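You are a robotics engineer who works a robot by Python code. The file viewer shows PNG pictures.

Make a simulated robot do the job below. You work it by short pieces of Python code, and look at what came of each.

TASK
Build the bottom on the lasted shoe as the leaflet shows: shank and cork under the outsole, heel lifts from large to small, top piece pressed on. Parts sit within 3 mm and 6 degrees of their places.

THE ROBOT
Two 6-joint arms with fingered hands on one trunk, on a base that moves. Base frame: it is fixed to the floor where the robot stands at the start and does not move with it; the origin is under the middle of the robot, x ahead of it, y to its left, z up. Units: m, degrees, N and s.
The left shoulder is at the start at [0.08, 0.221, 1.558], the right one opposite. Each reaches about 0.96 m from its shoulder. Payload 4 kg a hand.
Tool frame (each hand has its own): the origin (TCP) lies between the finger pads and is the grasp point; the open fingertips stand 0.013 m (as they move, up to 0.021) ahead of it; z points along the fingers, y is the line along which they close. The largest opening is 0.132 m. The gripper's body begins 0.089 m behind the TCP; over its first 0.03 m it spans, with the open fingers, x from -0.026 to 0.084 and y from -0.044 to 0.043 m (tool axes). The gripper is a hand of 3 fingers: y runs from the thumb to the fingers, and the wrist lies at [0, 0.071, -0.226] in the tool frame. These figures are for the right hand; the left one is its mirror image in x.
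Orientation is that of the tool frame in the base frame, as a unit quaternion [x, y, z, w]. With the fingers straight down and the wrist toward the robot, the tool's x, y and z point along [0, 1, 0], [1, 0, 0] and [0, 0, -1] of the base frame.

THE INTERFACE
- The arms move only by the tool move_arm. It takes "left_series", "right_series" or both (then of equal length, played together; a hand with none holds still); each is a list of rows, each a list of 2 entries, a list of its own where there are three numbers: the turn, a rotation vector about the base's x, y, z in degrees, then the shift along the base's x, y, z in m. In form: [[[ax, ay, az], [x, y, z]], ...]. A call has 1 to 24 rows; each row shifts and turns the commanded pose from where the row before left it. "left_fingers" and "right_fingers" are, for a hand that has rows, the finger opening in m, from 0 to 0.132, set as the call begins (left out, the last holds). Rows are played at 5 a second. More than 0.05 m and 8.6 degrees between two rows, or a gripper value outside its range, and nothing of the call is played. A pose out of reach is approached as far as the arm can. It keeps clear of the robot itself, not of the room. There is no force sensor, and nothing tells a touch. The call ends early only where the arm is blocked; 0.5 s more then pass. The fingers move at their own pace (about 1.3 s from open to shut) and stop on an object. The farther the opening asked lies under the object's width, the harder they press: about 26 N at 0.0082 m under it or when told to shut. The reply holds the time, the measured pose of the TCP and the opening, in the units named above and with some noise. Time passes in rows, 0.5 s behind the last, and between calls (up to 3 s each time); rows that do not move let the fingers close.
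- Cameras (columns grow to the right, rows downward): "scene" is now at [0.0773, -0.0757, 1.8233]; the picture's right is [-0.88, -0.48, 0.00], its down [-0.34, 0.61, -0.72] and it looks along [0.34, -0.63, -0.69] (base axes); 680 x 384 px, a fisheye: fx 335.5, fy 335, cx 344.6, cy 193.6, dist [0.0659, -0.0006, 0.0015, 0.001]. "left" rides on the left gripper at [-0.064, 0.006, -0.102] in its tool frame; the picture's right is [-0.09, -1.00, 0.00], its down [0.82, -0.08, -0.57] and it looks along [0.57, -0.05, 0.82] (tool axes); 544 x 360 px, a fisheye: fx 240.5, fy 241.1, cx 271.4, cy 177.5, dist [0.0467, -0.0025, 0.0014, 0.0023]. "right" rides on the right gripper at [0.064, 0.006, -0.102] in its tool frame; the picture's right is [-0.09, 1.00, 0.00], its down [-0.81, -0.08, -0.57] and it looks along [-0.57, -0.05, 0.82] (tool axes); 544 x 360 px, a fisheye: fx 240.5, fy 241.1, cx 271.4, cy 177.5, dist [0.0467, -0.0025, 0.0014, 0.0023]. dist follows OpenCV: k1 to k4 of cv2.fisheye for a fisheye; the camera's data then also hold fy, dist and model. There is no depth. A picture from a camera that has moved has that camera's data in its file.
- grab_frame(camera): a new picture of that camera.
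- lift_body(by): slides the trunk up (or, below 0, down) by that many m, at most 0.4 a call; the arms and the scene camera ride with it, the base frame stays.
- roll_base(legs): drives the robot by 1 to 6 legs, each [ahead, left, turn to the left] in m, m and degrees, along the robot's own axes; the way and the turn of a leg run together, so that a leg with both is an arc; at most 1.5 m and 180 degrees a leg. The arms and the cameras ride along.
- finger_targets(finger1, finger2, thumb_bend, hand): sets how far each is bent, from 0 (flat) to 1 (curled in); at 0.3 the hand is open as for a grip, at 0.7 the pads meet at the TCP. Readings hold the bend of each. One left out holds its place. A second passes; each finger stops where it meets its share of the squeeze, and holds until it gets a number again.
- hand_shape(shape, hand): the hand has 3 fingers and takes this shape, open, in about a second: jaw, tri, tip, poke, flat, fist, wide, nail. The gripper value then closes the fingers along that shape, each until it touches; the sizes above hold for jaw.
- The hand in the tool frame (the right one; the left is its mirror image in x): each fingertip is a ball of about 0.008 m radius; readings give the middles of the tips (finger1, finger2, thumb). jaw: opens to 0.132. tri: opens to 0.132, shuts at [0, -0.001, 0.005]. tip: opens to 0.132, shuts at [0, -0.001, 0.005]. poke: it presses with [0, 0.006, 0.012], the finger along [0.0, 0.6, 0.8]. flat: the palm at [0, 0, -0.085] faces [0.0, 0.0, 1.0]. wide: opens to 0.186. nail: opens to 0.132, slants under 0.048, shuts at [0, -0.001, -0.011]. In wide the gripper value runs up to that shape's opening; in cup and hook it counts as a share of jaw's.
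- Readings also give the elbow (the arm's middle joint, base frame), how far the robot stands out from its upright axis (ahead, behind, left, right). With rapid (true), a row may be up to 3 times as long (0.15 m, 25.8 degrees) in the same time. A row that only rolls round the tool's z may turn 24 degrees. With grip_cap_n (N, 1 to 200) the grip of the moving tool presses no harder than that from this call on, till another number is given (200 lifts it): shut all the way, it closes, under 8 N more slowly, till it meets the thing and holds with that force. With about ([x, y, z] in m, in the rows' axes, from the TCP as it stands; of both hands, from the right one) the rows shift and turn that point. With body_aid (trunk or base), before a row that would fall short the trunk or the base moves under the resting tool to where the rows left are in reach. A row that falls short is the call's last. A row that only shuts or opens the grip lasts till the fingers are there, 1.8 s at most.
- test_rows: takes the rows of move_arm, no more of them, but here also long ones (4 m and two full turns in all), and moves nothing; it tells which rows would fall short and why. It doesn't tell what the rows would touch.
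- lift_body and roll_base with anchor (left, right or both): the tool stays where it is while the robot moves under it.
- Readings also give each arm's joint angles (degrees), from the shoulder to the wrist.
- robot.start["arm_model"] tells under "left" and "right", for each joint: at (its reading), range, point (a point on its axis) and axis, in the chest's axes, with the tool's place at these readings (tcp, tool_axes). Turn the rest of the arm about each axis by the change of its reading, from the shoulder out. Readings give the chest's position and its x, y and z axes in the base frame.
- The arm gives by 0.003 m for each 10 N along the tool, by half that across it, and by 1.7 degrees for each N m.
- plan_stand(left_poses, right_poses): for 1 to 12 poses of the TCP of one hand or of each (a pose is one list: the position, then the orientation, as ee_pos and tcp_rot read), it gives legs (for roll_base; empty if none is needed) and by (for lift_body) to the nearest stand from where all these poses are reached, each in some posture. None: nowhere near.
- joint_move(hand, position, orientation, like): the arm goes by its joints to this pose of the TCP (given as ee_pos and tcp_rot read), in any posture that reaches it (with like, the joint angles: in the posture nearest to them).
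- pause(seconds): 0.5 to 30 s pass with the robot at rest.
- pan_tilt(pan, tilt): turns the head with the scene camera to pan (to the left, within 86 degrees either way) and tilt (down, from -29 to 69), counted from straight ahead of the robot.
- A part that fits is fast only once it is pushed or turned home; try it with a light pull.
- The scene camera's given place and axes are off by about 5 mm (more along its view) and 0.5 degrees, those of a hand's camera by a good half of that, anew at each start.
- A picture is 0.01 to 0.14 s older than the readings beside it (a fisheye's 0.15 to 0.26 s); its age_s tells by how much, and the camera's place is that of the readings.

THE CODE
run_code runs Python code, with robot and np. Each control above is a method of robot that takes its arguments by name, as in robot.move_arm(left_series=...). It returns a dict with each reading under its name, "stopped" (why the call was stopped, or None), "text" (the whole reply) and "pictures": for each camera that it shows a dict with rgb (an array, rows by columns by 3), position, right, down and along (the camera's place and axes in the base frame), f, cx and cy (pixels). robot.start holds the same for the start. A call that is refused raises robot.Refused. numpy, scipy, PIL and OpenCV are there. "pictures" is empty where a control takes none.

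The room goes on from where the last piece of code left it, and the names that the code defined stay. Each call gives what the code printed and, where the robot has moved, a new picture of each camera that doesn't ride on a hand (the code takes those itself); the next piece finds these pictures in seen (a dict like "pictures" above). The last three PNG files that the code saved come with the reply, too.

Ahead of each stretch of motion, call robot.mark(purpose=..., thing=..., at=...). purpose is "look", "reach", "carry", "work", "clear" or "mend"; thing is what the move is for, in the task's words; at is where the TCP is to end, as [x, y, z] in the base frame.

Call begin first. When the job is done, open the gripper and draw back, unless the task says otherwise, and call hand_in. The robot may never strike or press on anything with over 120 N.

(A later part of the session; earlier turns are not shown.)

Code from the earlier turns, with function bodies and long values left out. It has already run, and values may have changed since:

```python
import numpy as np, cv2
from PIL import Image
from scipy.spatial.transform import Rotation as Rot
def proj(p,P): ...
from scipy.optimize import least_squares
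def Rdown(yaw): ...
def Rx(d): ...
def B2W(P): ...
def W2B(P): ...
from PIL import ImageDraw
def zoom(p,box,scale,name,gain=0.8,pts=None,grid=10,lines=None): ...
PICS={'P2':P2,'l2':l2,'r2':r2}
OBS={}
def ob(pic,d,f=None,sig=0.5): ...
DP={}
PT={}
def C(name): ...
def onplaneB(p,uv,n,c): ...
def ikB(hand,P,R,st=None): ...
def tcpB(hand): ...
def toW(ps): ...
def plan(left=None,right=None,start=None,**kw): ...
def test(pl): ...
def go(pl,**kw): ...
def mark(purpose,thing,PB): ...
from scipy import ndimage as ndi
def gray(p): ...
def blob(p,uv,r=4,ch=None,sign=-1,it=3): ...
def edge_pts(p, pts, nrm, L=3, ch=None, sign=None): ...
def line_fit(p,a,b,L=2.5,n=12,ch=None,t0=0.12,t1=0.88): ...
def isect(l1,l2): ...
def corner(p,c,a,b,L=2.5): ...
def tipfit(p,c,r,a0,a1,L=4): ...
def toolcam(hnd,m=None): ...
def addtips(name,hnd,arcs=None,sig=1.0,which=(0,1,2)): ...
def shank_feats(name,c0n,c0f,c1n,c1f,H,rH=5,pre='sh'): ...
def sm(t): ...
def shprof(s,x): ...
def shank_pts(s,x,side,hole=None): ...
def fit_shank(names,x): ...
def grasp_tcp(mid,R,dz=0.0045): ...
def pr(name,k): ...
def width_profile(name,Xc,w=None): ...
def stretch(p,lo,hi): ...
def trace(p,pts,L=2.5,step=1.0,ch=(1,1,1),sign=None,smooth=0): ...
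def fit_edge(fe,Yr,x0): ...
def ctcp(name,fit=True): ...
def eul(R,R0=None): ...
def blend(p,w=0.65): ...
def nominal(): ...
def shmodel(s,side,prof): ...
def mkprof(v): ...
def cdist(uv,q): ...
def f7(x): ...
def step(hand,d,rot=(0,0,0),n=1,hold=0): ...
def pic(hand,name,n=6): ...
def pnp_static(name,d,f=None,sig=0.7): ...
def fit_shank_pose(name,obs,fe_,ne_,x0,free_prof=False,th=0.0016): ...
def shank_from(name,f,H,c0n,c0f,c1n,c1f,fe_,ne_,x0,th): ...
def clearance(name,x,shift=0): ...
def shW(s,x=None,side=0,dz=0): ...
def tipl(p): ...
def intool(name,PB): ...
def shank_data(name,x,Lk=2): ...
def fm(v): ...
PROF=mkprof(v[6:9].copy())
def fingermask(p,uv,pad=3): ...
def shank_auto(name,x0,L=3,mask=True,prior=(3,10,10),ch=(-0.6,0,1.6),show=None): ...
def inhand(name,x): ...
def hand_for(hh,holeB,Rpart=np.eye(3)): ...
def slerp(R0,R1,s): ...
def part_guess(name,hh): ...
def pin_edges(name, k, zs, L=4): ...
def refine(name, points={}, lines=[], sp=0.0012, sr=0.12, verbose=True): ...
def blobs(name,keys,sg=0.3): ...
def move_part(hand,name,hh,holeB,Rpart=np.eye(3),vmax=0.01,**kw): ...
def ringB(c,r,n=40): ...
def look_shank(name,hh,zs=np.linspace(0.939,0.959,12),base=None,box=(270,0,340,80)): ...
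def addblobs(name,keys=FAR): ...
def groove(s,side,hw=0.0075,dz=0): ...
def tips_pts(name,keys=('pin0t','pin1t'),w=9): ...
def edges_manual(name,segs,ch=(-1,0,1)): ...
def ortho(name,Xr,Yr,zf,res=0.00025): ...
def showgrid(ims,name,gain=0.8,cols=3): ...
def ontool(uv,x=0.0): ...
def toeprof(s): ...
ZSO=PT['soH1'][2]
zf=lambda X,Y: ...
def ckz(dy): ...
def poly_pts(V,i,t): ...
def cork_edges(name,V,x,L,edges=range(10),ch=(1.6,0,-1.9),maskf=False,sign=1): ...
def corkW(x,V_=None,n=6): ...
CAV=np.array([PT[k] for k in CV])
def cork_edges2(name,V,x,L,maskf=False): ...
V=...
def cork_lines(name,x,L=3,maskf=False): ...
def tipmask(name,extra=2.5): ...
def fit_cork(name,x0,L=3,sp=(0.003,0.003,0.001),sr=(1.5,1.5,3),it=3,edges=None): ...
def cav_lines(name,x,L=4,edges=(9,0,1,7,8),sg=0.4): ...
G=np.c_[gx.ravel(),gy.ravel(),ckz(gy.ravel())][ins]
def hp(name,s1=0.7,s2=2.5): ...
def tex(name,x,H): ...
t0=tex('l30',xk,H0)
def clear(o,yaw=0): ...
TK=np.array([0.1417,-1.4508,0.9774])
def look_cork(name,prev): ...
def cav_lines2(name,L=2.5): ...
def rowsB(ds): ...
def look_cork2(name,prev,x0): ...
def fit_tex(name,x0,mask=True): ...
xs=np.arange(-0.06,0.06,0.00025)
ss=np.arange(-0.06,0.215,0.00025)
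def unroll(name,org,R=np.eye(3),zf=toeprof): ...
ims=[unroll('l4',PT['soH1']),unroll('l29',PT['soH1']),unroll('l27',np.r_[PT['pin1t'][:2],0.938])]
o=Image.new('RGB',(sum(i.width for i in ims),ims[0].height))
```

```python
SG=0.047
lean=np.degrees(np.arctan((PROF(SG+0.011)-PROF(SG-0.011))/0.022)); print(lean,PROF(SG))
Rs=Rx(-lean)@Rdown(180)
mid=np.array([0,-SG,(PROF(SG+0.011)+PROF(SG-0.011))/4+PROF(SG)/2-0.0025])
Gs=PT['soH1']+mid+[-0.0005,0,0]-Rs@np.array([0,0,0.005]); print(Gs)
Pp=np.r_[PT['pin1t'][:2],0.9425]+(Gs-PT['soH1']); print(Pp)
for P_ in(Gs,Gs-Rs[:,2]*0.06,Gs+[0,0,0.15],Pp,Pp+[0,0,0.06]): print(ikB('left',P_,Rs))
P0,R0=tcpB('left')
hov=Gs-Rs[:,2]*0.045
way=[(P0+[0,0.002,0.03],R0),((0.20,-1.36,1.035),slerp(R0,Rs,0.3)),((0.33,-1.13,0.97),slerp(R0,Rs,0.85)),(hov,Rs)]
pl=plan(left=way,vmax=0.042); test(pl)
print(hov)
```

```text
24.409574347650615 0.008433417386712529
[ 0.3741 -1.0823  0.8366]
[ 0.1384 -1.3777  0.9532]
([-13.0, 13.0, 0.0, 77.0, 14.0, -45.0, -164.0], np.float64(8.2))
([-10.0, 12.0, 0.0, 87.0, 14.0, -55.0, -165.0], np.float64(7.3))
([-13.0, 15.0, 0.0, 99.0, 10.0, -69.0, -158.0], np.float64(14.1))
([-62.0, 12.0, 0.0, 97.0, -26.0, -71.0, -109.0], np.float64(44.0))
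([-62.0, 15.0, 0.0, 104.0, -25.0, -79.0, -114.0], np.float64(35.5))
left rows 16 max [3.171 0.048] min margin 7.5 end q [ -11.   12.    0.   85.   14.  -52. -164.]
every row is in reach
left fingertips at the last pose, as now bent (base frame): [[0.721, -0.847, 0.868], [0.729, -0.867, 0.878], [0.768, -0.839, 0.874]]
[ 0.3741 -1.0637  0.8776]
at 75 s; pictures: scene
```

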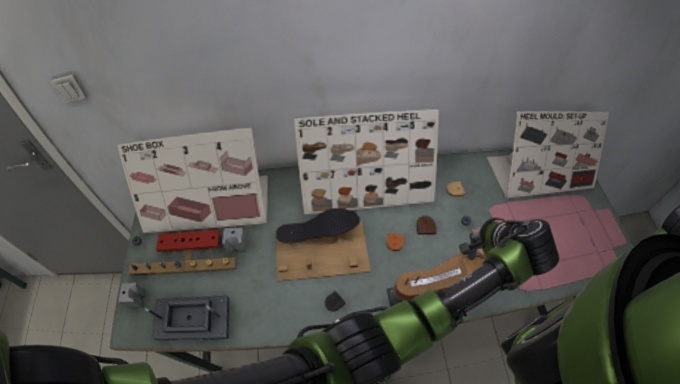

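```python
mark('clear','cork',P0+[0.003,0.005,0.03])
r=go({'left_series':rowsB([(0,0.5,6),(3,5,22)])})
p=pic('left','l42',8); zoom(p,(160,40,390,220),6,'b.png')
P0,R0=tcpB('left')
way=[((0.20,-1.36,1.04),slerp(R0,Rs,0.3)),((0.33,-1.13,0.97),slerp(R0,Rs,0.85)),(hov,Rs)]
pl=plan(left=way,vmax=0.042)
mark('reach','outsole',Gs)
r=go(pl,left_fingers=0.08)
p=pic('left','l43',8); zoom(p,(0,0,544,360),2.5,'a.png',grid=20,pts=[pr('l43','soH0'),pr('l43','soH1')])
```

```text
stopped: None | t 76.4 | base [0.2074, -1.106, 22.7] | chest [0.2119, -1.1114, 1.4392]
  left [0.6816, -1.3035, 1.0207] [0.83, -0.558, -0.013, -0.008] w 0.0302 q [-70.3, 42.7, 0.0, 62.8, -37.7, -90.6, -116.3]
  right [0.6463, -1.6799, 1.1002] [-0.003, 1.0, -0.002, 0.002] w 0.1321 q [72.4, 20.2, 0.0, 117.0, -25.2, -102.8, -153.2]
  B left [ 0.1437 -1.4639  1.0207] [[-0.0123, 0.0228, 0.006], [0.0121, 0.0232, 0.0045], [0.0005, -0.0245, 0.0032]]
left rows 13 max [2.978 0.049] min margin 7.6 end q [ -11.   12.    0.   85.   14.  -52. -164.]
stopped: None | t 79.5 | base [0.2074, -1.106, 22.7] | chest [0.211, -1.109, 1.4401]
  left [0.7458, -0.8459, 0.8756] [0.809, -0.549, 0.175, 0.116] w 0.0793 q [-11.5, 11.2, 0.0, 85.5, 14.0, -52.6, -164.4]
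  right [0.6465, -1.68, 1.1001] [-0.003, 1.0, -0.002, 0.002] w 0.1321 q [72.5, 20.3, 0.0, 116.7, -25.0, -102.6, -153.2]
  B left [ 0.3746 -1.0637  0.8756] [[-0.0124, 0.0468, 0.0047], [0.0119, 0.0487, 0.0047], [0.0002, -0.0495, 0.0042]]
at 80 s; pictures: scene, b.png, a.png
```

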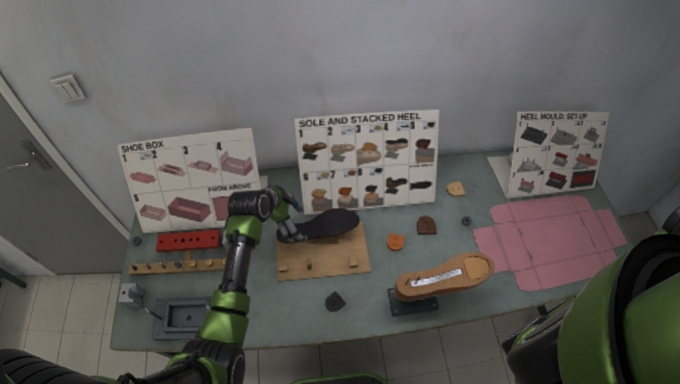

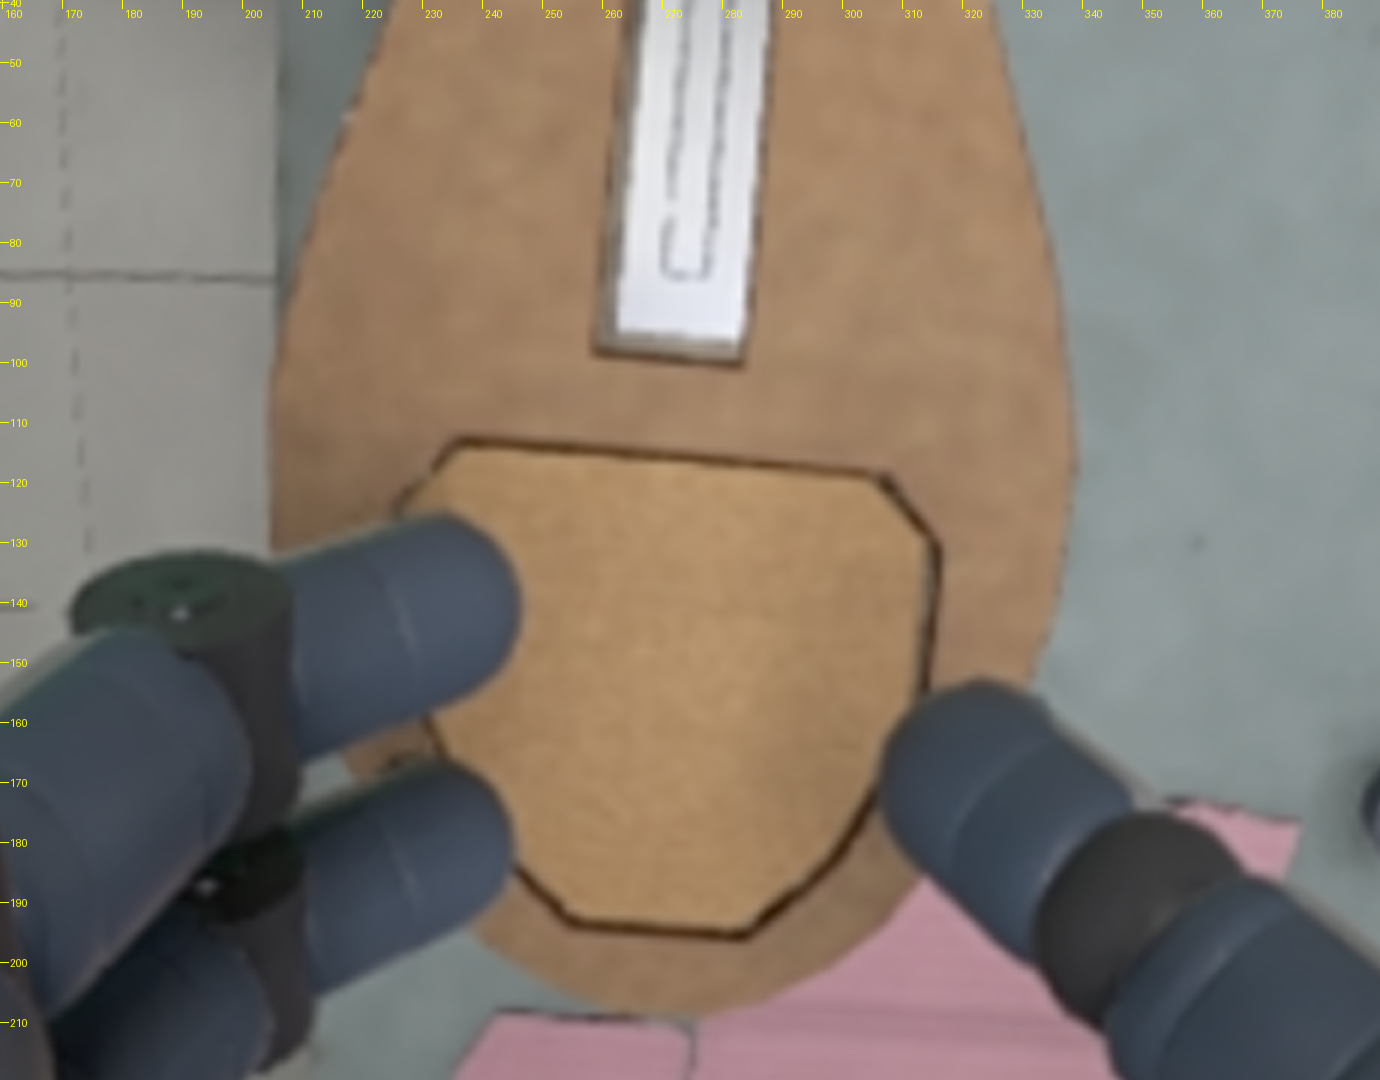

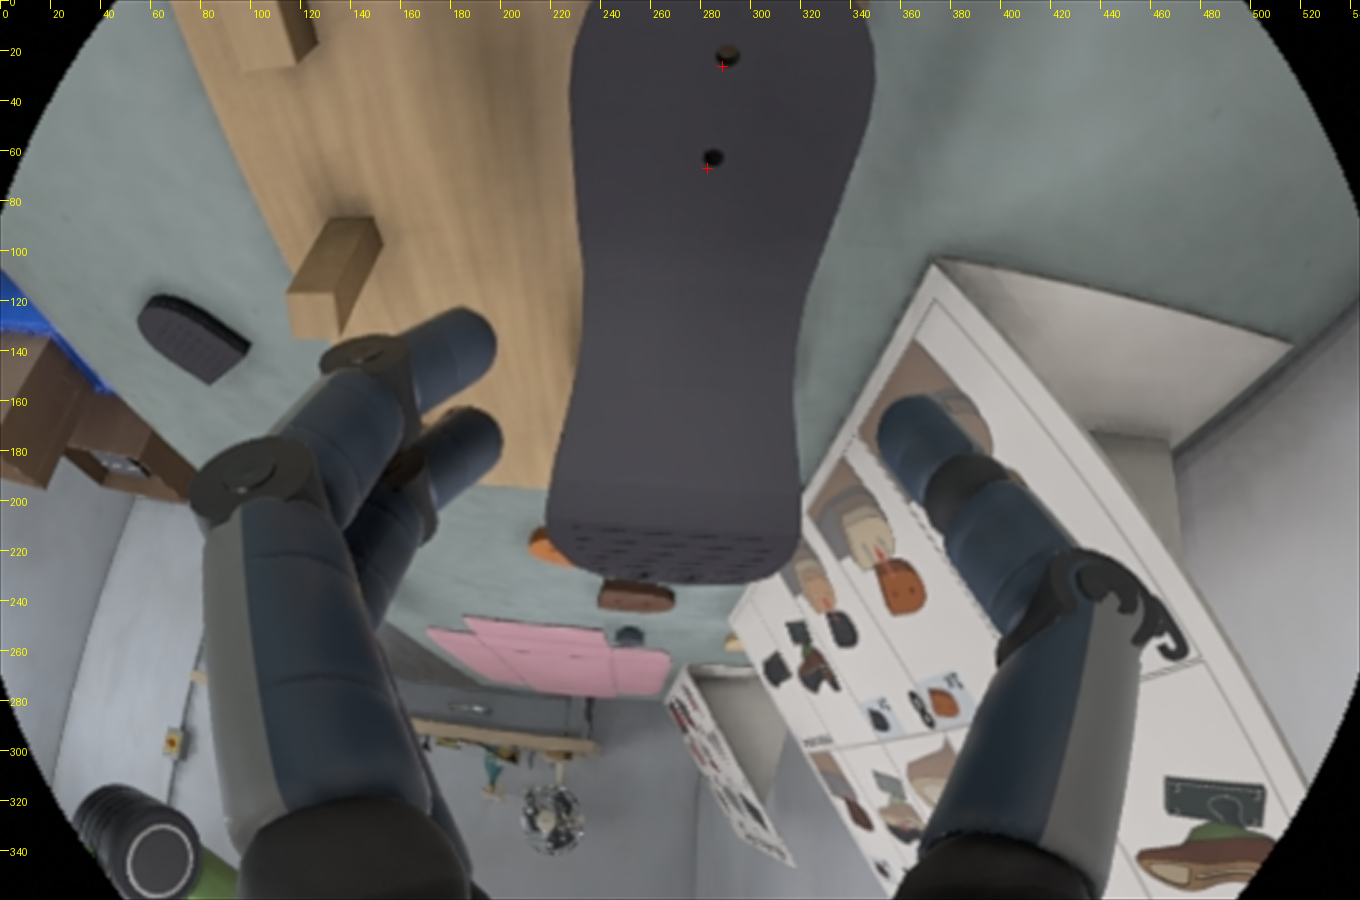

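```python
p=PICS['l43']
a=zoom(p,(265,5,315,80),10,None,gain=0.5,pts=[pr('l43','soH0'),pr('l43','soH1')])
b=zoom(p,(345,85,405,160),10,None,pts=[pr('l43','lfBL')])
c=zoom(p,(50,100,110,175),6,None,pts=[pr('l43','tpA'),pr('l43','tpB')])
o=Image.new('RGB',(1500,750)); o.paste(a,(0,0)); o.paste(b,(500,0)); o.paste(c,(1100,0)); o.save('a.png')
print(PT['lfBL'],PT['tpA'],PT['tpB'],[ (k,v) for k,v in OBS.items() if k[1] in('lfBL','soH0','soH1')])
```

```text
[ 0.4487 -1.0755  0.8025] [ 0.1909 -1.1456  0.8045] [ 0.1529 -1.1697  0.8037] [(('l2', 'soH0'), (array([224.    ,  77.5714]), 0.3)), (('l2', 'soH1'), (array([212.8571,  84.4286]), 0.3)), (('l2', 'lfBL'), (array([218.8571, 113.8571]), 1)), (('P2', 'soH1'), (array([256.5417, 231.625 ]), 0.5)), (('P2', 'lfBL'), (array([270.7917, 213.7083]), 1)), (('l4', 'soH0'), (array([393.7992,  92.8448]), 0.5)), (('l4', 'soH1'), (array([383.4773, 113.5715]), 0.4)), (('l4', 'lfBL'), (array([418.4167, 135.4167]), 1)), (('l3', 'soH1'), (array([165.1542, 109.1852]), 0.3)), (('l3', 'soH0'), (array([174.2669, 102.9618]), 0.5)), (('l3', 'lfBL'), (array([177.6667, 133.6667]), 1)), (('l5', 'soH0'), (array([452.9728, 125.9988]), 0.4)), (('l5', 'soH1'), (array([432.4523, 151.6328]), 0.4)), (('l5', 'lfBL'), (array([459.3333, 168.3333]), 1))]
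at 80 s; pictures: a.png
```

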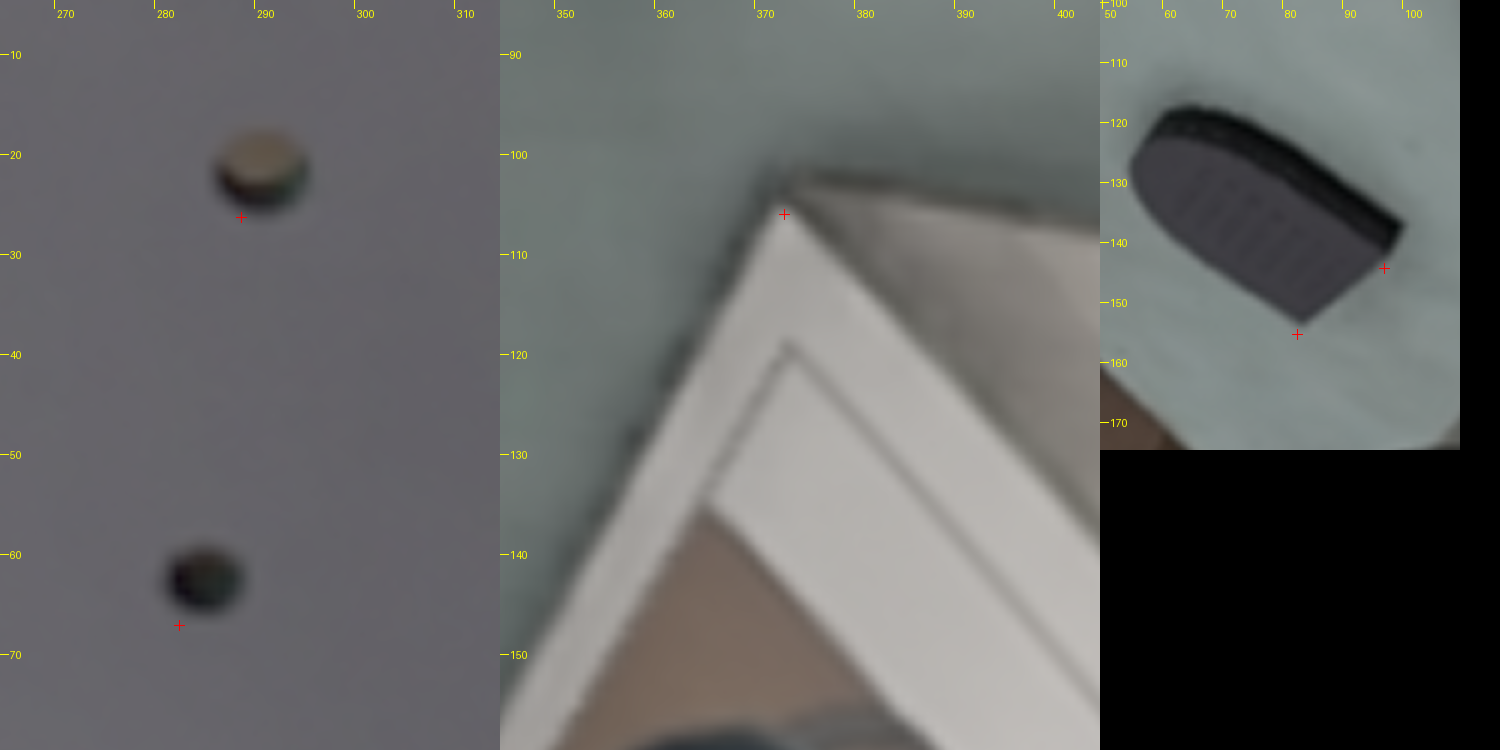

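```python
pts={'soH0':(np.array([290.8,21.7]),0.4),'soH1':(np.array([285.0,62.7]),0.4),'lfBL':(np.array([372.5,104.]),1.0),'tpA':(np.array([97.8,142.]),0.7),'tpB':(np.array([83.2,153.8]),0.7)}
refine('l43',pts,sp=0.0015); print(ctcp('l43')[0],eul(ctcp('l43')[1],Rs))
ims=[unroll('l43',PT['soH1']),unroll('l4',PT['soH1']),unroll('l42',np.r_[PT['pin1t'][:2],0.938])]
o=Image.new('RGB',(sum(i.width for i in ims),ims[0].height)); [o.paste(i,(k*i.width,0)) for k,i in enumerate(ims)]; o.save('a.png')
def side_edges(name,org,R,ss_,guess,L=4,ch=(1,1,1),sign=1):
    # returns x of the left and right edge of the top surface at stations ss_
    out=[]
    for side in(0,1):
        xg=np.array(guess[side],float); loc=np.c_[xg,-ss_,toeprof(ss_)]; A=loc@R.T+org; uv=proj(C(name),B2W(A)); d=proj(C(name),B2W(A+R[:,0]*0.001))-uv; k=np.linalg.norm(d,axis=1); n=d/k[:,None]*(1 if side else -1)
        q,st=edge_pts(PICS[name],uv,n,L,ch=ch,sign=sign); out.append(xg+((q-uv)*d).sum(1)/k**2*0.001)
    return np.array(out)
S_=np.arange(-0.025,0.14,0.005); hw=np.interp(S_,[-0.025,-0.01,0.01,0.04,0.06,0.08,0.1,0.125,0.14],[0.029,0.03,0.03,0.028,0.0295,0.035,0.040,0.043,0.042])
e=side_edges('l43',PT['soH1'],np.eye(3),S_,[-hw,hw]); 
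for s_,a_,b_ in zip(S_,*e): print(round(s_*1000),round(a_*1000,1),round(b_*1000,1),'mid',round((a_+b_)*500,1),'w',round((b_-a_)*1000,1))
```

```text
l43 shift B mm [-0.9  -1.68  1.88] +- [0.34 0.39 0.74] rot [ 0.01 -0.   -0.03]
    {'soH0': [0.2, 0.1], 'soH1': [-0.4, 0.1], 'lfBL': [1.9, -1.1], 'tpA': [-0.1, 0.0], 'tpB': [-0.2, -0.4]} []
[ 0.374  -1.0652  0.8772] [ 0.16 -0.27 -0.21]
-25 -28.8 29.1 mid 0.1 w 57.9
-20 -29.8 30.1 mid 0.1 w 59.8
-15 -30.3 30.7 mid 0.2 w 61.0
-10 -30.5 30.7 mid 0.1 w 61.2
-5 -30.4 30.7 mid 0.1 w 61.1
0 -30.4 30.5 mid 0.1 w 60.9
5 -30.3 30.5 mid 0.1 w 60.7
10 -30.1 30.6 mid 0.3 w 60.7
15 -30.0 30.4 mid 0.2 w 60.4
20 -30.1 30.2 mid 0.0 w 60.2
25 -29.7 29.7 mid 0.0 w 59.4
30 -29.1 29.5 mid 0.2 w 58.6
35 -28.6 28.6 mid 0.0 w 57.2
40 -28.6 28.9 mid 0.1 w 57.5
45 -28.6 28.7 mid 0.0 w 57.4
50 -28.8 28.8 mid 0.0 w 57.6
55 -29.6 29.8 mid 0.1 w 59.4
60 -30.5 30.1 mid -0.2 w 60.6
65 -31.2 31.2 mid -0.0 w 62.4
70 -32.7 33.0 mid 0.1 w 65.7
75 -33.9 34.2 mid 0.2 w 68.1
80 -35.1 36.1 mid 0.5 w 71.2
85 -36.6 37.3 mid 0.4 w 74.0
90 -37.8 40.1 mid 1.1 w 77.9
95 -38.8 40.4 mid 0.8 w 79.2
100 -39.9 41.6 mid 0.8 w 81.5
105 -40.4 42.8 mid 1.2 w 83.2
110 -40.9 44.0 mid 1.6 w 84.9
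115 -44.5 43.9 mid -0.3 w 88.4
120 -40.4 43.8 mid 1.7 w 84.2
125 -40.4 44.3 mid 2.0 w 84.6
130 -40.9 43.6 mid 1.4 w 84.5
135 -39.0 42.9 mid 1.9 w 81.9
at 80 s; pictures: a.png
```

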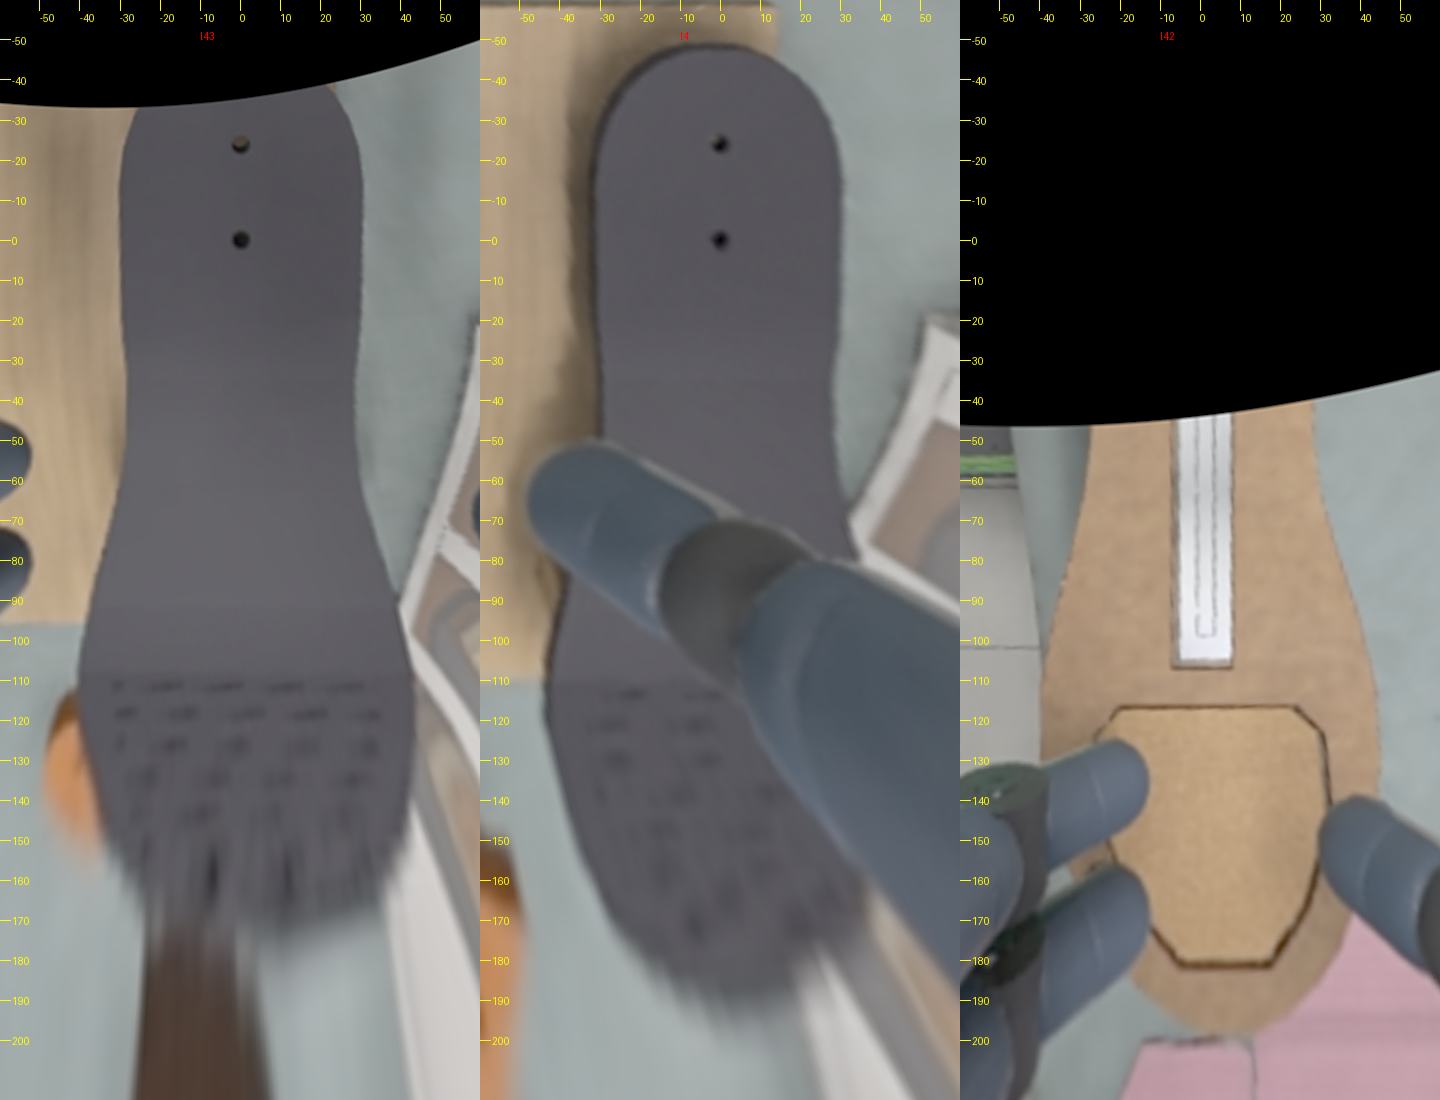

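```python
Gs=np.array([0.3746,-1.0823,0.8361])
P,R=ctcp('l43')
r=go(plan(left=[(Gs+[0,0,0.0005],Rs)],start={'left':(P,R)},vmax=0.014),left_fingers=0.072)
p=pic('left','l44',8); zoom(p,(0,0,544,360),2.5,'a.png',grid=20,pts=[pr('l44',k) for k in('soH0','soH1','lfBL','tpA','tpB')])
a=zoom(p,(265,5,325,95),10,None,gain=0.5,pts=[pr('l44','soH0'),pr('l44','soH1')])
u,v=pr('l44','tpA').astype(int); c=zoom(p,(u-45,v-30,u+15,v+30),10,None,pts=[pr('l44','tpA'),pr('l44','tpB')])
o=Image.new('RGB',(1200,900)); o.paste(a,(0,0)); o.paste(c,(600,0)); o.save('b.png')
```

```text
left rows 4 max [0.127 0.015] min margin 7.7 end q [ -14.   13.    0.   76.   13.  -45. -164.]
stopped: None | t 80.8 | base [0.2074, -1.106, 22.7] | chest [0.211, -1.1091, 1.4401]
  left [0.7534, -0.8616, 0.8349] [0.811, -0.545, 0.175, 0.12] w 0.0724 q [-13.4, 12.3, 0.0, 77.2, 13.6, -45.3, -163.5]
  right [0.6465, -1.6799, 1.1001] [-0.003, 1.0, -0.002, 0.002] w 0.1321 q [72.5, 20.3, 0.0, 116.7, -25.0, -102.6, -153.2]
  B left [ 0.3758 -1.0811  0.8349] [[-0.0122, 0.0446, 0.0048], [0.0117, 0.0443, 0.0053], [0.0003, -0.0451, 0.0046]]
at 81 s; pictures: scene, a.png, b.png
```

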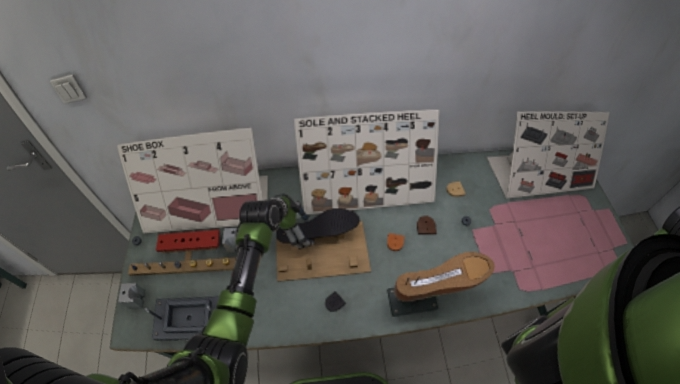

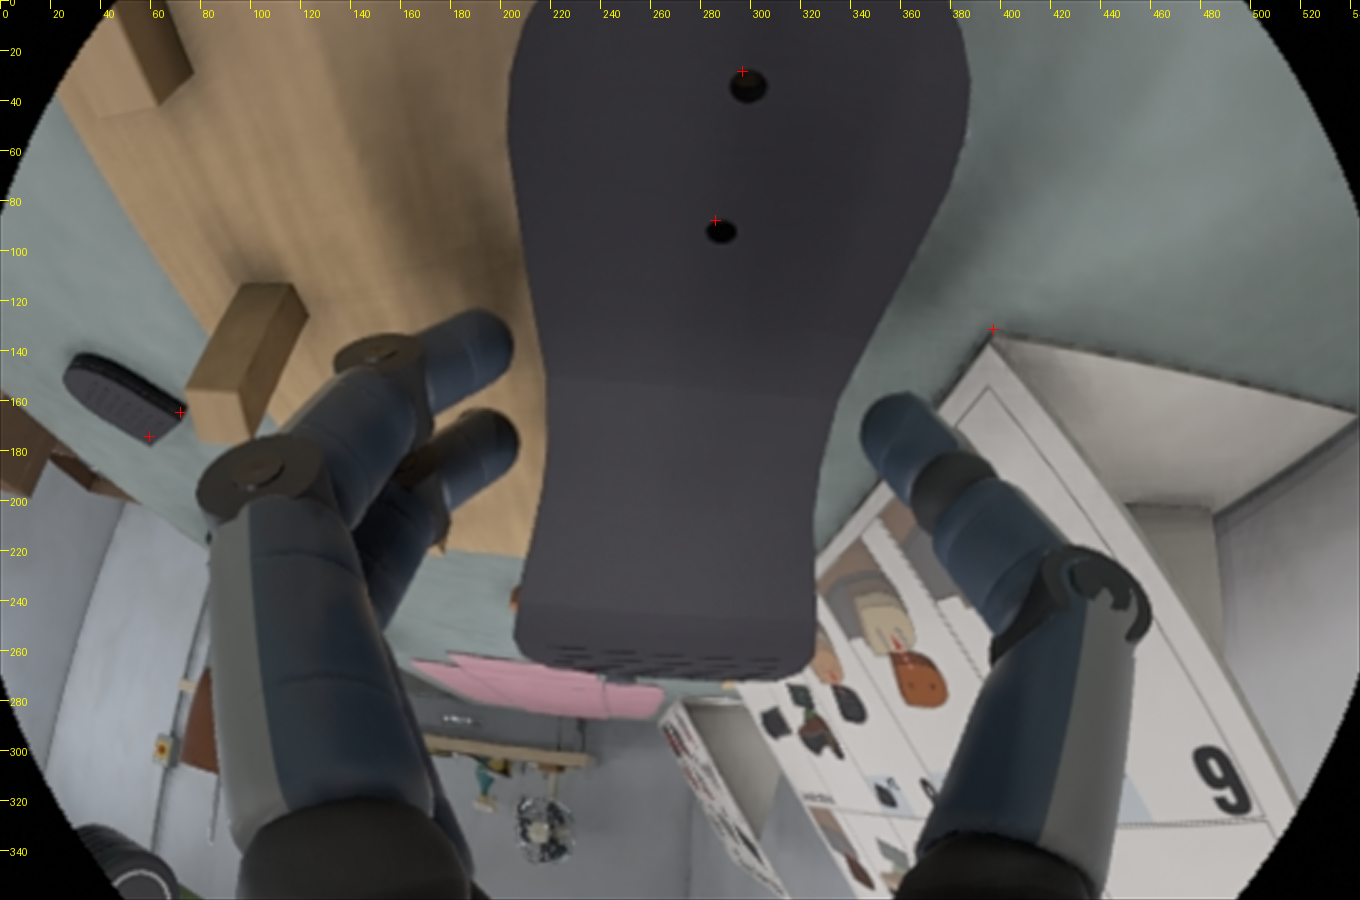

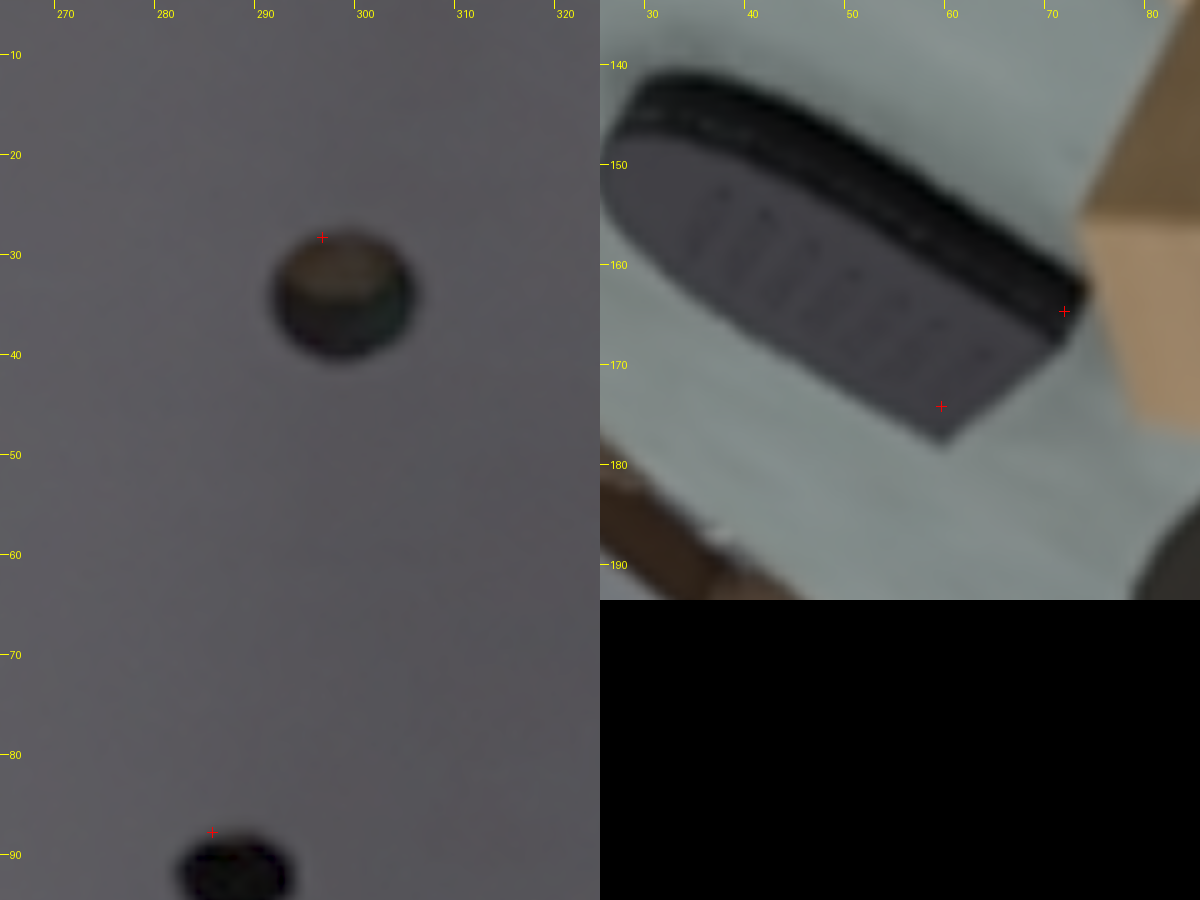

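```python
def hole_c(name,uv,Pc,R=np.eye(3),r=0.00265,ch=(0,0,1),L=2.5):
    # centre (image) of the top rim of a hole; Pc is the rough 3D centre
    c=C(name); t=np.linspace(0,2*np.pi,36,endpoint=False); ring=proj(c,B2W(Pc+r*(np.c_[np.cos(t),np.sin(t),0*t]@R.T))); c0=proj(c,B2W(Pc))[0]; d=ring-c0
    tg=np.roll(d,-1,0)-np.roll(d,1,0); n=np.c_[tg[:,1],-tg[:,0]]; n/=np.linalg.norm(n,axis=1)[:,None]; n*=np.sign((n*d).sum(1))[:,None]
    v=np.r_[uv,1.0]
    for L_ in(L,1.5):
        q,st=edge_pts(PICS[name],v[:2]+v[2]*d,n,L_,ch=ch,sign=1 if np.ndim(ch) else None)
        w=np.sqrt(np.clip(st,0,None)/np.median(np.abs(st))).clip(0,1)
        v=least_squares(lambda v:((v[:2]+v[2]*d-q)*n).sum(1)*w/0.3,v,loss='soft_l1').x
    return v[:2],v[2]*r*2
for nm,g in(('l43',[(290.8,21.7),(285,62.7)]),('l44',[(298.9,34.2),(288.3,92.2)])):
    for k,uv in zip(('soH0','soH1'),g):
        c_,dia=hole_c(nm,np.array(uv),PT[k]); print(nm,k,c_,round(dia*1000,2)); OBS[(nm,k)]=(c_,0.25)
ob('l43',{'tpA':(97.8,142.,0.7),'tpB':(83.2,153.8,0.7)}); ob('l44',{'tpA':(71.7,168.2,0.7),'tpB':(59.9,178.6,0.7)})
for nm in('l43','l44'):
    refine(nm,{k:v for (n_,k),v in OBS.items() if n_==nm},sp=0.0015); print(ctcp(nm)[0],eul(ctcp(nm)[1],Rs))
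S_=np.arange(-0.02,0.125,0.005); hw=np.interp(S_,[-0.025,-0.01,0.01,0.04,0.06,0.08,0.1,0.125,0.14],[0.029,0.03,0.03,0.028,0.0295,0.035,0.040,0.043,0.042])
ee={nm:side_edges(nm,PT['soH1'],np.eye(3),S_,[-hw,hw],ch=(1,1,0)) for nm in('l43','l44')}
for i,s_ in enumerate(S_): print(round(s_*1000),[(round(e[:,i].mean()*1000,1),round((e[1,i]-e[0,i])*1000,1)) for e in ee.values()])
```

```text
l43 soH0 [290.7107  21.7885] 4.54
l43 soH1 [284.9977  62.6585] 4.34
l44 soH0 [298.8818  34.2464] 4.56
l44 soH1 [288.1592  92.4267] 4.48
l43 shift B mm [-0.87 -1.66  1.91] +- [0.34 0.35 0.68] rot [-0.01 -0.01 -0.07]
    {'soH0': [0.2, -0.0], 'soH1': [-0.4, 0.1], 'tpA': [0.0, 0.0], 'tpB': [-0.0, -0.4]} []
[ 0.374  -1.0652  0.8773] [ 0.15 -0.28 -0.24]
l44 shift B mm [-1.19  1.28 -1.04] +- [0.3  0.36 0.65] rot [ 0.09 -0.31 -0.1 ]
    {'soH0': [0.2, -0.2], 'soH1': [-0.4, 0.3], 'tpA': [1.1, -0.4], 'tpB': [0.5, -1.5]} []
[ 0.375  -1.0795  0.834 ] [-0.08 -0.09  0.1 ]
-20 [(np.float64(0.1), np.float64(59.8)), (np.float64(0.2), np.float64(59.5))]
-15 [(np.float64(0.3), np.float64(61.1)), (np.float64(0.2), np.float64(60.8))]
-10 [(np.float64(0.1), np.float64(61.2)), (np.float64(0.2), np.float64(61.0))]
-5 [(np.float64(0.2), np.float64(61.2)), (np.float64(0.1), np.float64(61.0))]
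0 [(np.float64(0.1), np.float64(60.9)), (np.float64(0.2), np.float64(60.9))]
5 [(np.float64(0.1), np.float64(60.8)), (np.float64(0.1), np.float64(60.7))]
10 [(np.float64(0.3), np.float64(60.7)), (np.float64(0.1), np.float64(60.6))]
15 [(np.float64(0.2), np.float64(60.4)), (np.float64(0.1), np.float64(60.3))]
20 [(np.float64(0.1), np.float64(60.3)), (np.float64(0.0), np.float64(59.9))]
25 [(np.float64(0.0), np.float64(59.4)), (np.float64(0.1), np.float64(59.2))]
30 [(np.float64(0.2), np.float64(58.6)), (np.float64(0.0), np.float64(58.2))]
35 [(np.float64(0.0), np.float64(57.2)), (np.float64(-0.1), np.float64(56.8))]
40 [(np.float64(0.1), np.float64(57.5)), (np.float64(-0.2), np.float64(57.2))]
45 [(np.float64(0.0), np.float64(57.4)), (np.float64(-0.2), np.float64(57.4))]
50 [(np.float64(-0.0), np.float64(57.6)), (np.float64(-0.2), np.float64(57.6))]
55 [(np.float64(0.0), np.float64(59.3)), (np.float64(-0.2), np.float64(58.8))]
60 [(np.float64(-0.2), np.float64(60.5)), (np.float64(-0.2), np.float64(60.2))]
65 [(np.float64(-0.1), np.float64(62.5)), (np.float64(-0.4), np.float64(62.4))]
70 [(np.float64(0.0), np.float64(65.7)), (np.float64(-0.2), np.float64(65.6))]
75 [(np.float64(0.1), np.float64(68.2)), (np.float64(-0.1), np.float64(67.9))]
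80 [(np.float64(0.5), np.float64(71.2)), (np.float64(-0.1), np.float64(71.1))]
85 [(np.float64(0.3), np.float64(74.0)), (np.float64(0.1), np.float64(73.9))]
90 [(np.float64(1.1), np.float64(77.9)), (np.float64(-0.5), np.float64(78.1))]
95 [(np.float64(0.7), np.float64(79.2)), (np.float64(0.6), np.float64(78.6))]
100 [(np.float64(0.8), np.float64(81.6)), (np.float64(0.6), np.float64(80.9))]
105 [(np.float64(1.1), np.float64(83.2)), (np.float64(0.7), np.float64(83.2))]
110 [(np.float64(1.5), np.float64(84.9)), (np.float64(1.0), np.float64(84.0))]
115 [(np.float64(-0.3), np.float64(88.4)), (np.float64(0.8), np.float64(83.0))]
120 [(np.float64(1.7), np.float64(84.3)), (np.float64(1.3), np.float64(83.3))]
at 81 s; pictures: none, as the robot has not moved
```

```python
pl=step('left',(-0.0003,-0.0012,0.0012),n=1,hold=4)
r=go(pl,left_fingers=0.0,grip_cap_n=15)
p=pic('left','l45',8); DP['l45']=DP['l44'].copy()
zoom(p,(160,0,420,280),4,'a.png',grid=20,gain=0.6,pts=[pr('l45',k) for k in('soH0','soH1')],lines=tipl(p))
```

```text
stopped: None | t 82.2 | base [0.2074, -1.106, 22.7] | chest [0.2112, -1.109, 1.4401]
  left [0.7521, -0.8622, 0.8364] [0.811, -0.545, 0.175, 0.12] w 0.0543 q [-13.5, 12.2, 0.0, 77.5, 13.4, -45.5, -163.3]
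  right [0.6466, -1.6799, 1.1] [-0.003, 1.0, -0.002, 0.002] w 0.1321 q [72.5, 20.3, 0.0, 116.7, -25.0, -102.6, -153.2]
  B left [ 0.3743 -1.0812  0.8364] [[-0.0119, 0.0349, 0.0054], [0.012, 0.0371, 0.0048], [-0.0004, -0.0355, 0.0044]]
at 82 s; pictures: scene, a.png
```

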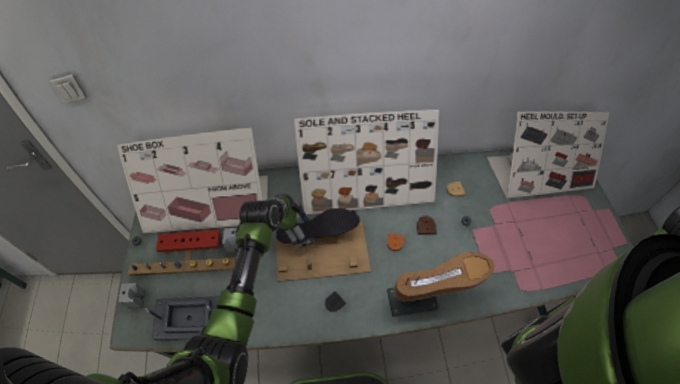

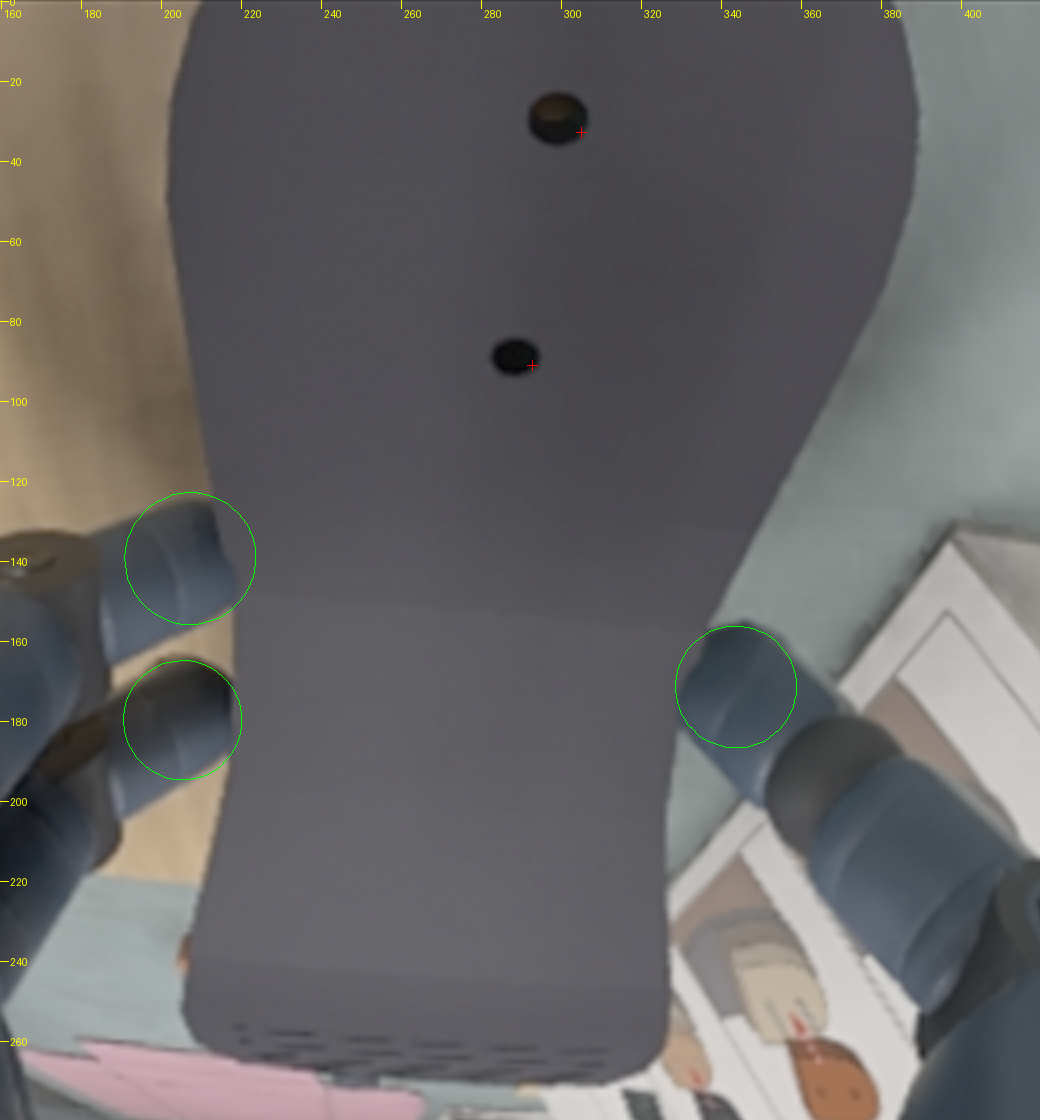

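```python
mark('carry','outsole',Pp)
r=go({'left_series':rowsB([(0,0,3),(0,0,6),(-1,0,11)])})
p=pic('left','l46',8)
zoom(p,(160,0,420,280),4,'a.png',grid=20,gain=0.6,lines=tipl(p))
for nm in('l45','l46'):
    g=[(299.2,29.3),(288.3,88.7)]
    for k,uv in zip(('soH0','soH1'),g):
        dz=np.array([0,0,0.02 if nm=='l46' else 0]); c_,dia=hole_c(nm,np.array(uv),PT[k]+dz,r=0.00225); print(nm,k,c_,round(dia*1000,2))
```

```text
stopped: None | t 83.4 | base [0.2074, -1.106, 22.7] | chest [0.2111, -1.1091, 1.4401]
  left [0.7526, -0.8636, 0.8568] [0.811, -0.545, 0.176, 0.12] w 0.0544 q [-13.6, 11.9, 0.0, 81.3, 12.5, -48.8, -162.1]
  right [0.6465, -1.6799, 1.1001] [-0.003, 1.0, -0.002, 0.002] w 0.1321 q [72.5, 20.3, 0.0, 116.7, -25.0, -102.6, -153.2]
  B left [ 0.3743 -1.0826  0.8568] [[-0.0119, 0.0349, 0.0054], [0.0124, 0.0356, 0.0049], [-0.0004, -0.0355, 0.0044]]
l45 soH0 [298.9789  29.3507] 4.68
l45 soH1 [288.3461  88.8523] 4.56
l46 soH0 [299.4546  31.412 ] 3.81
l46 soH1 [288.7628  90.1532] 3.85
at 83 s; pictures: scene, a.png
```

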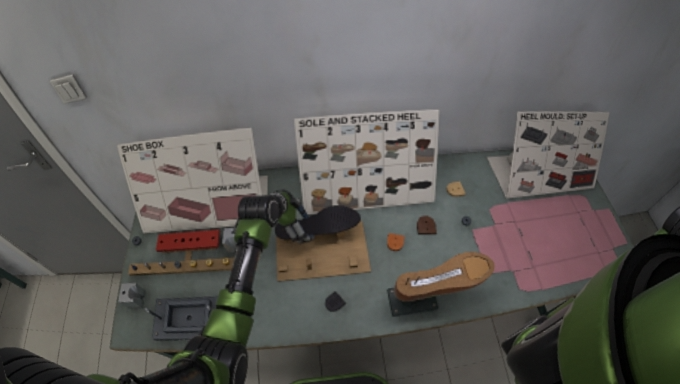

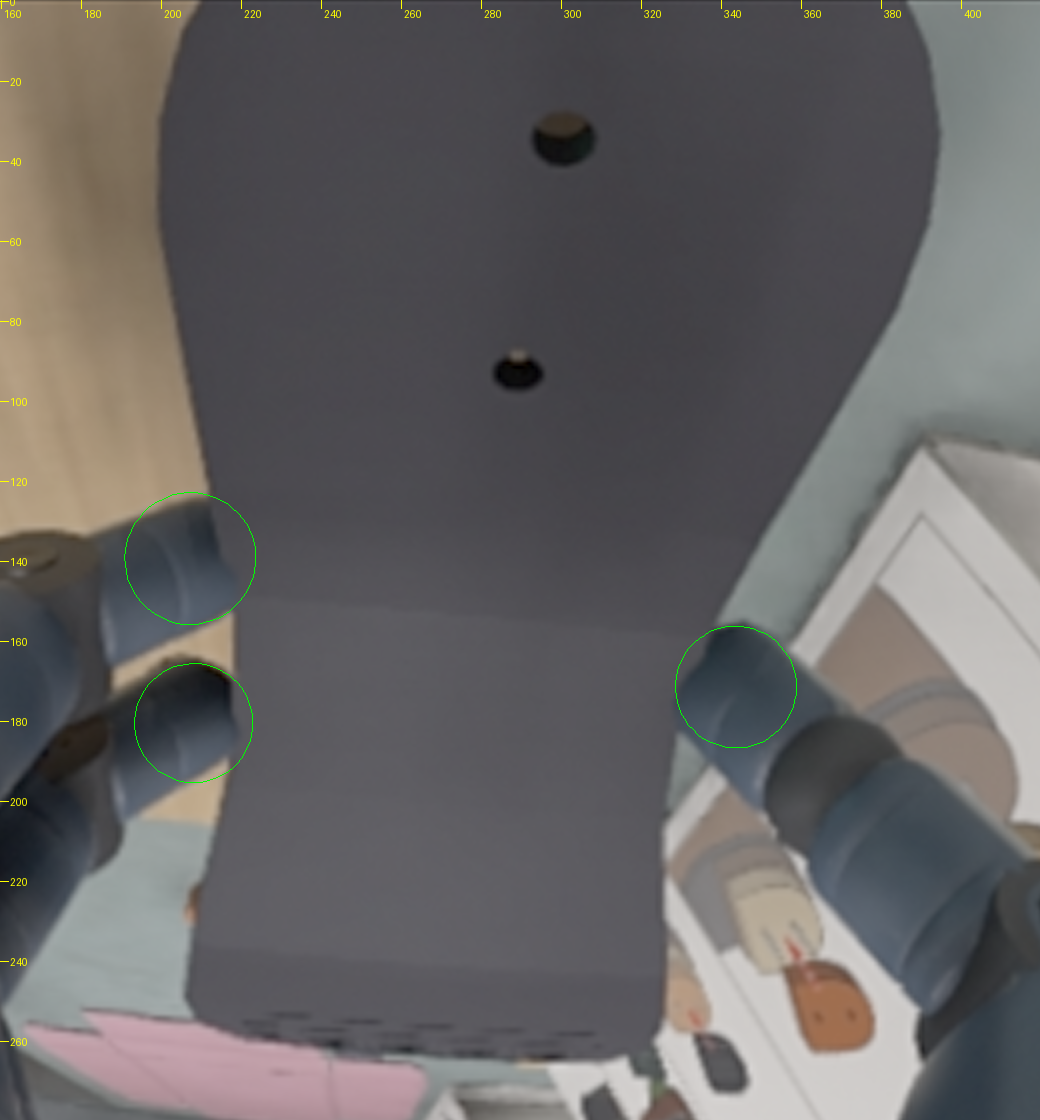

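```python
p=pic('left','l47',8)
def holes(nm,g,dz=0,ch=None):
    out=[]
    for k,uv in zip(('soH0','soH1'),g):
        P_=onplaneB(C(nm),np.array([uv]),(0,0,1),dz)[0]
        c_,dia=hole_c(nm,np.array(uv,float),P_,r=0.00225,ch=ch); out.append(c_); print(nm,k,c_,round(dia*1000,2))
    return np.array(out)
for nm in('l46','l47'): holes(nm,[(300.5,34.3),(289,92.3)],0.849)
print(PICS['l46'].keys())
a=zoom(PICS['l46'],(160,0,420,280),2.7,None,gain=0.6); b=zoom(PICS['l47'],(160,0,420,280),2.7,None,gain=0.6)
o=Image.new('RGB',(2*a.width,a.height)); o.paste(a,(0,0)); o.paste(b,(a.width,0)); o.save('a.png')
```

```text
l46 soH0 [300.42    34.3601] 4.78
l46 soH1 [288.9903  93.022 ] 4.44
l47 soH0 [300.4468  34.3598] 4.79
l47 soH1 [288.9951  92.9961] 4.45
dict_keys(['position', 'right', 'down', 'along', 'f', 'cx', 'cy', 'fy', 'dist', 'model', 'age_s', 'rgb', 'spread', 'st', 'cam', 'raw'])
at 83 s; pictures: a.png
```

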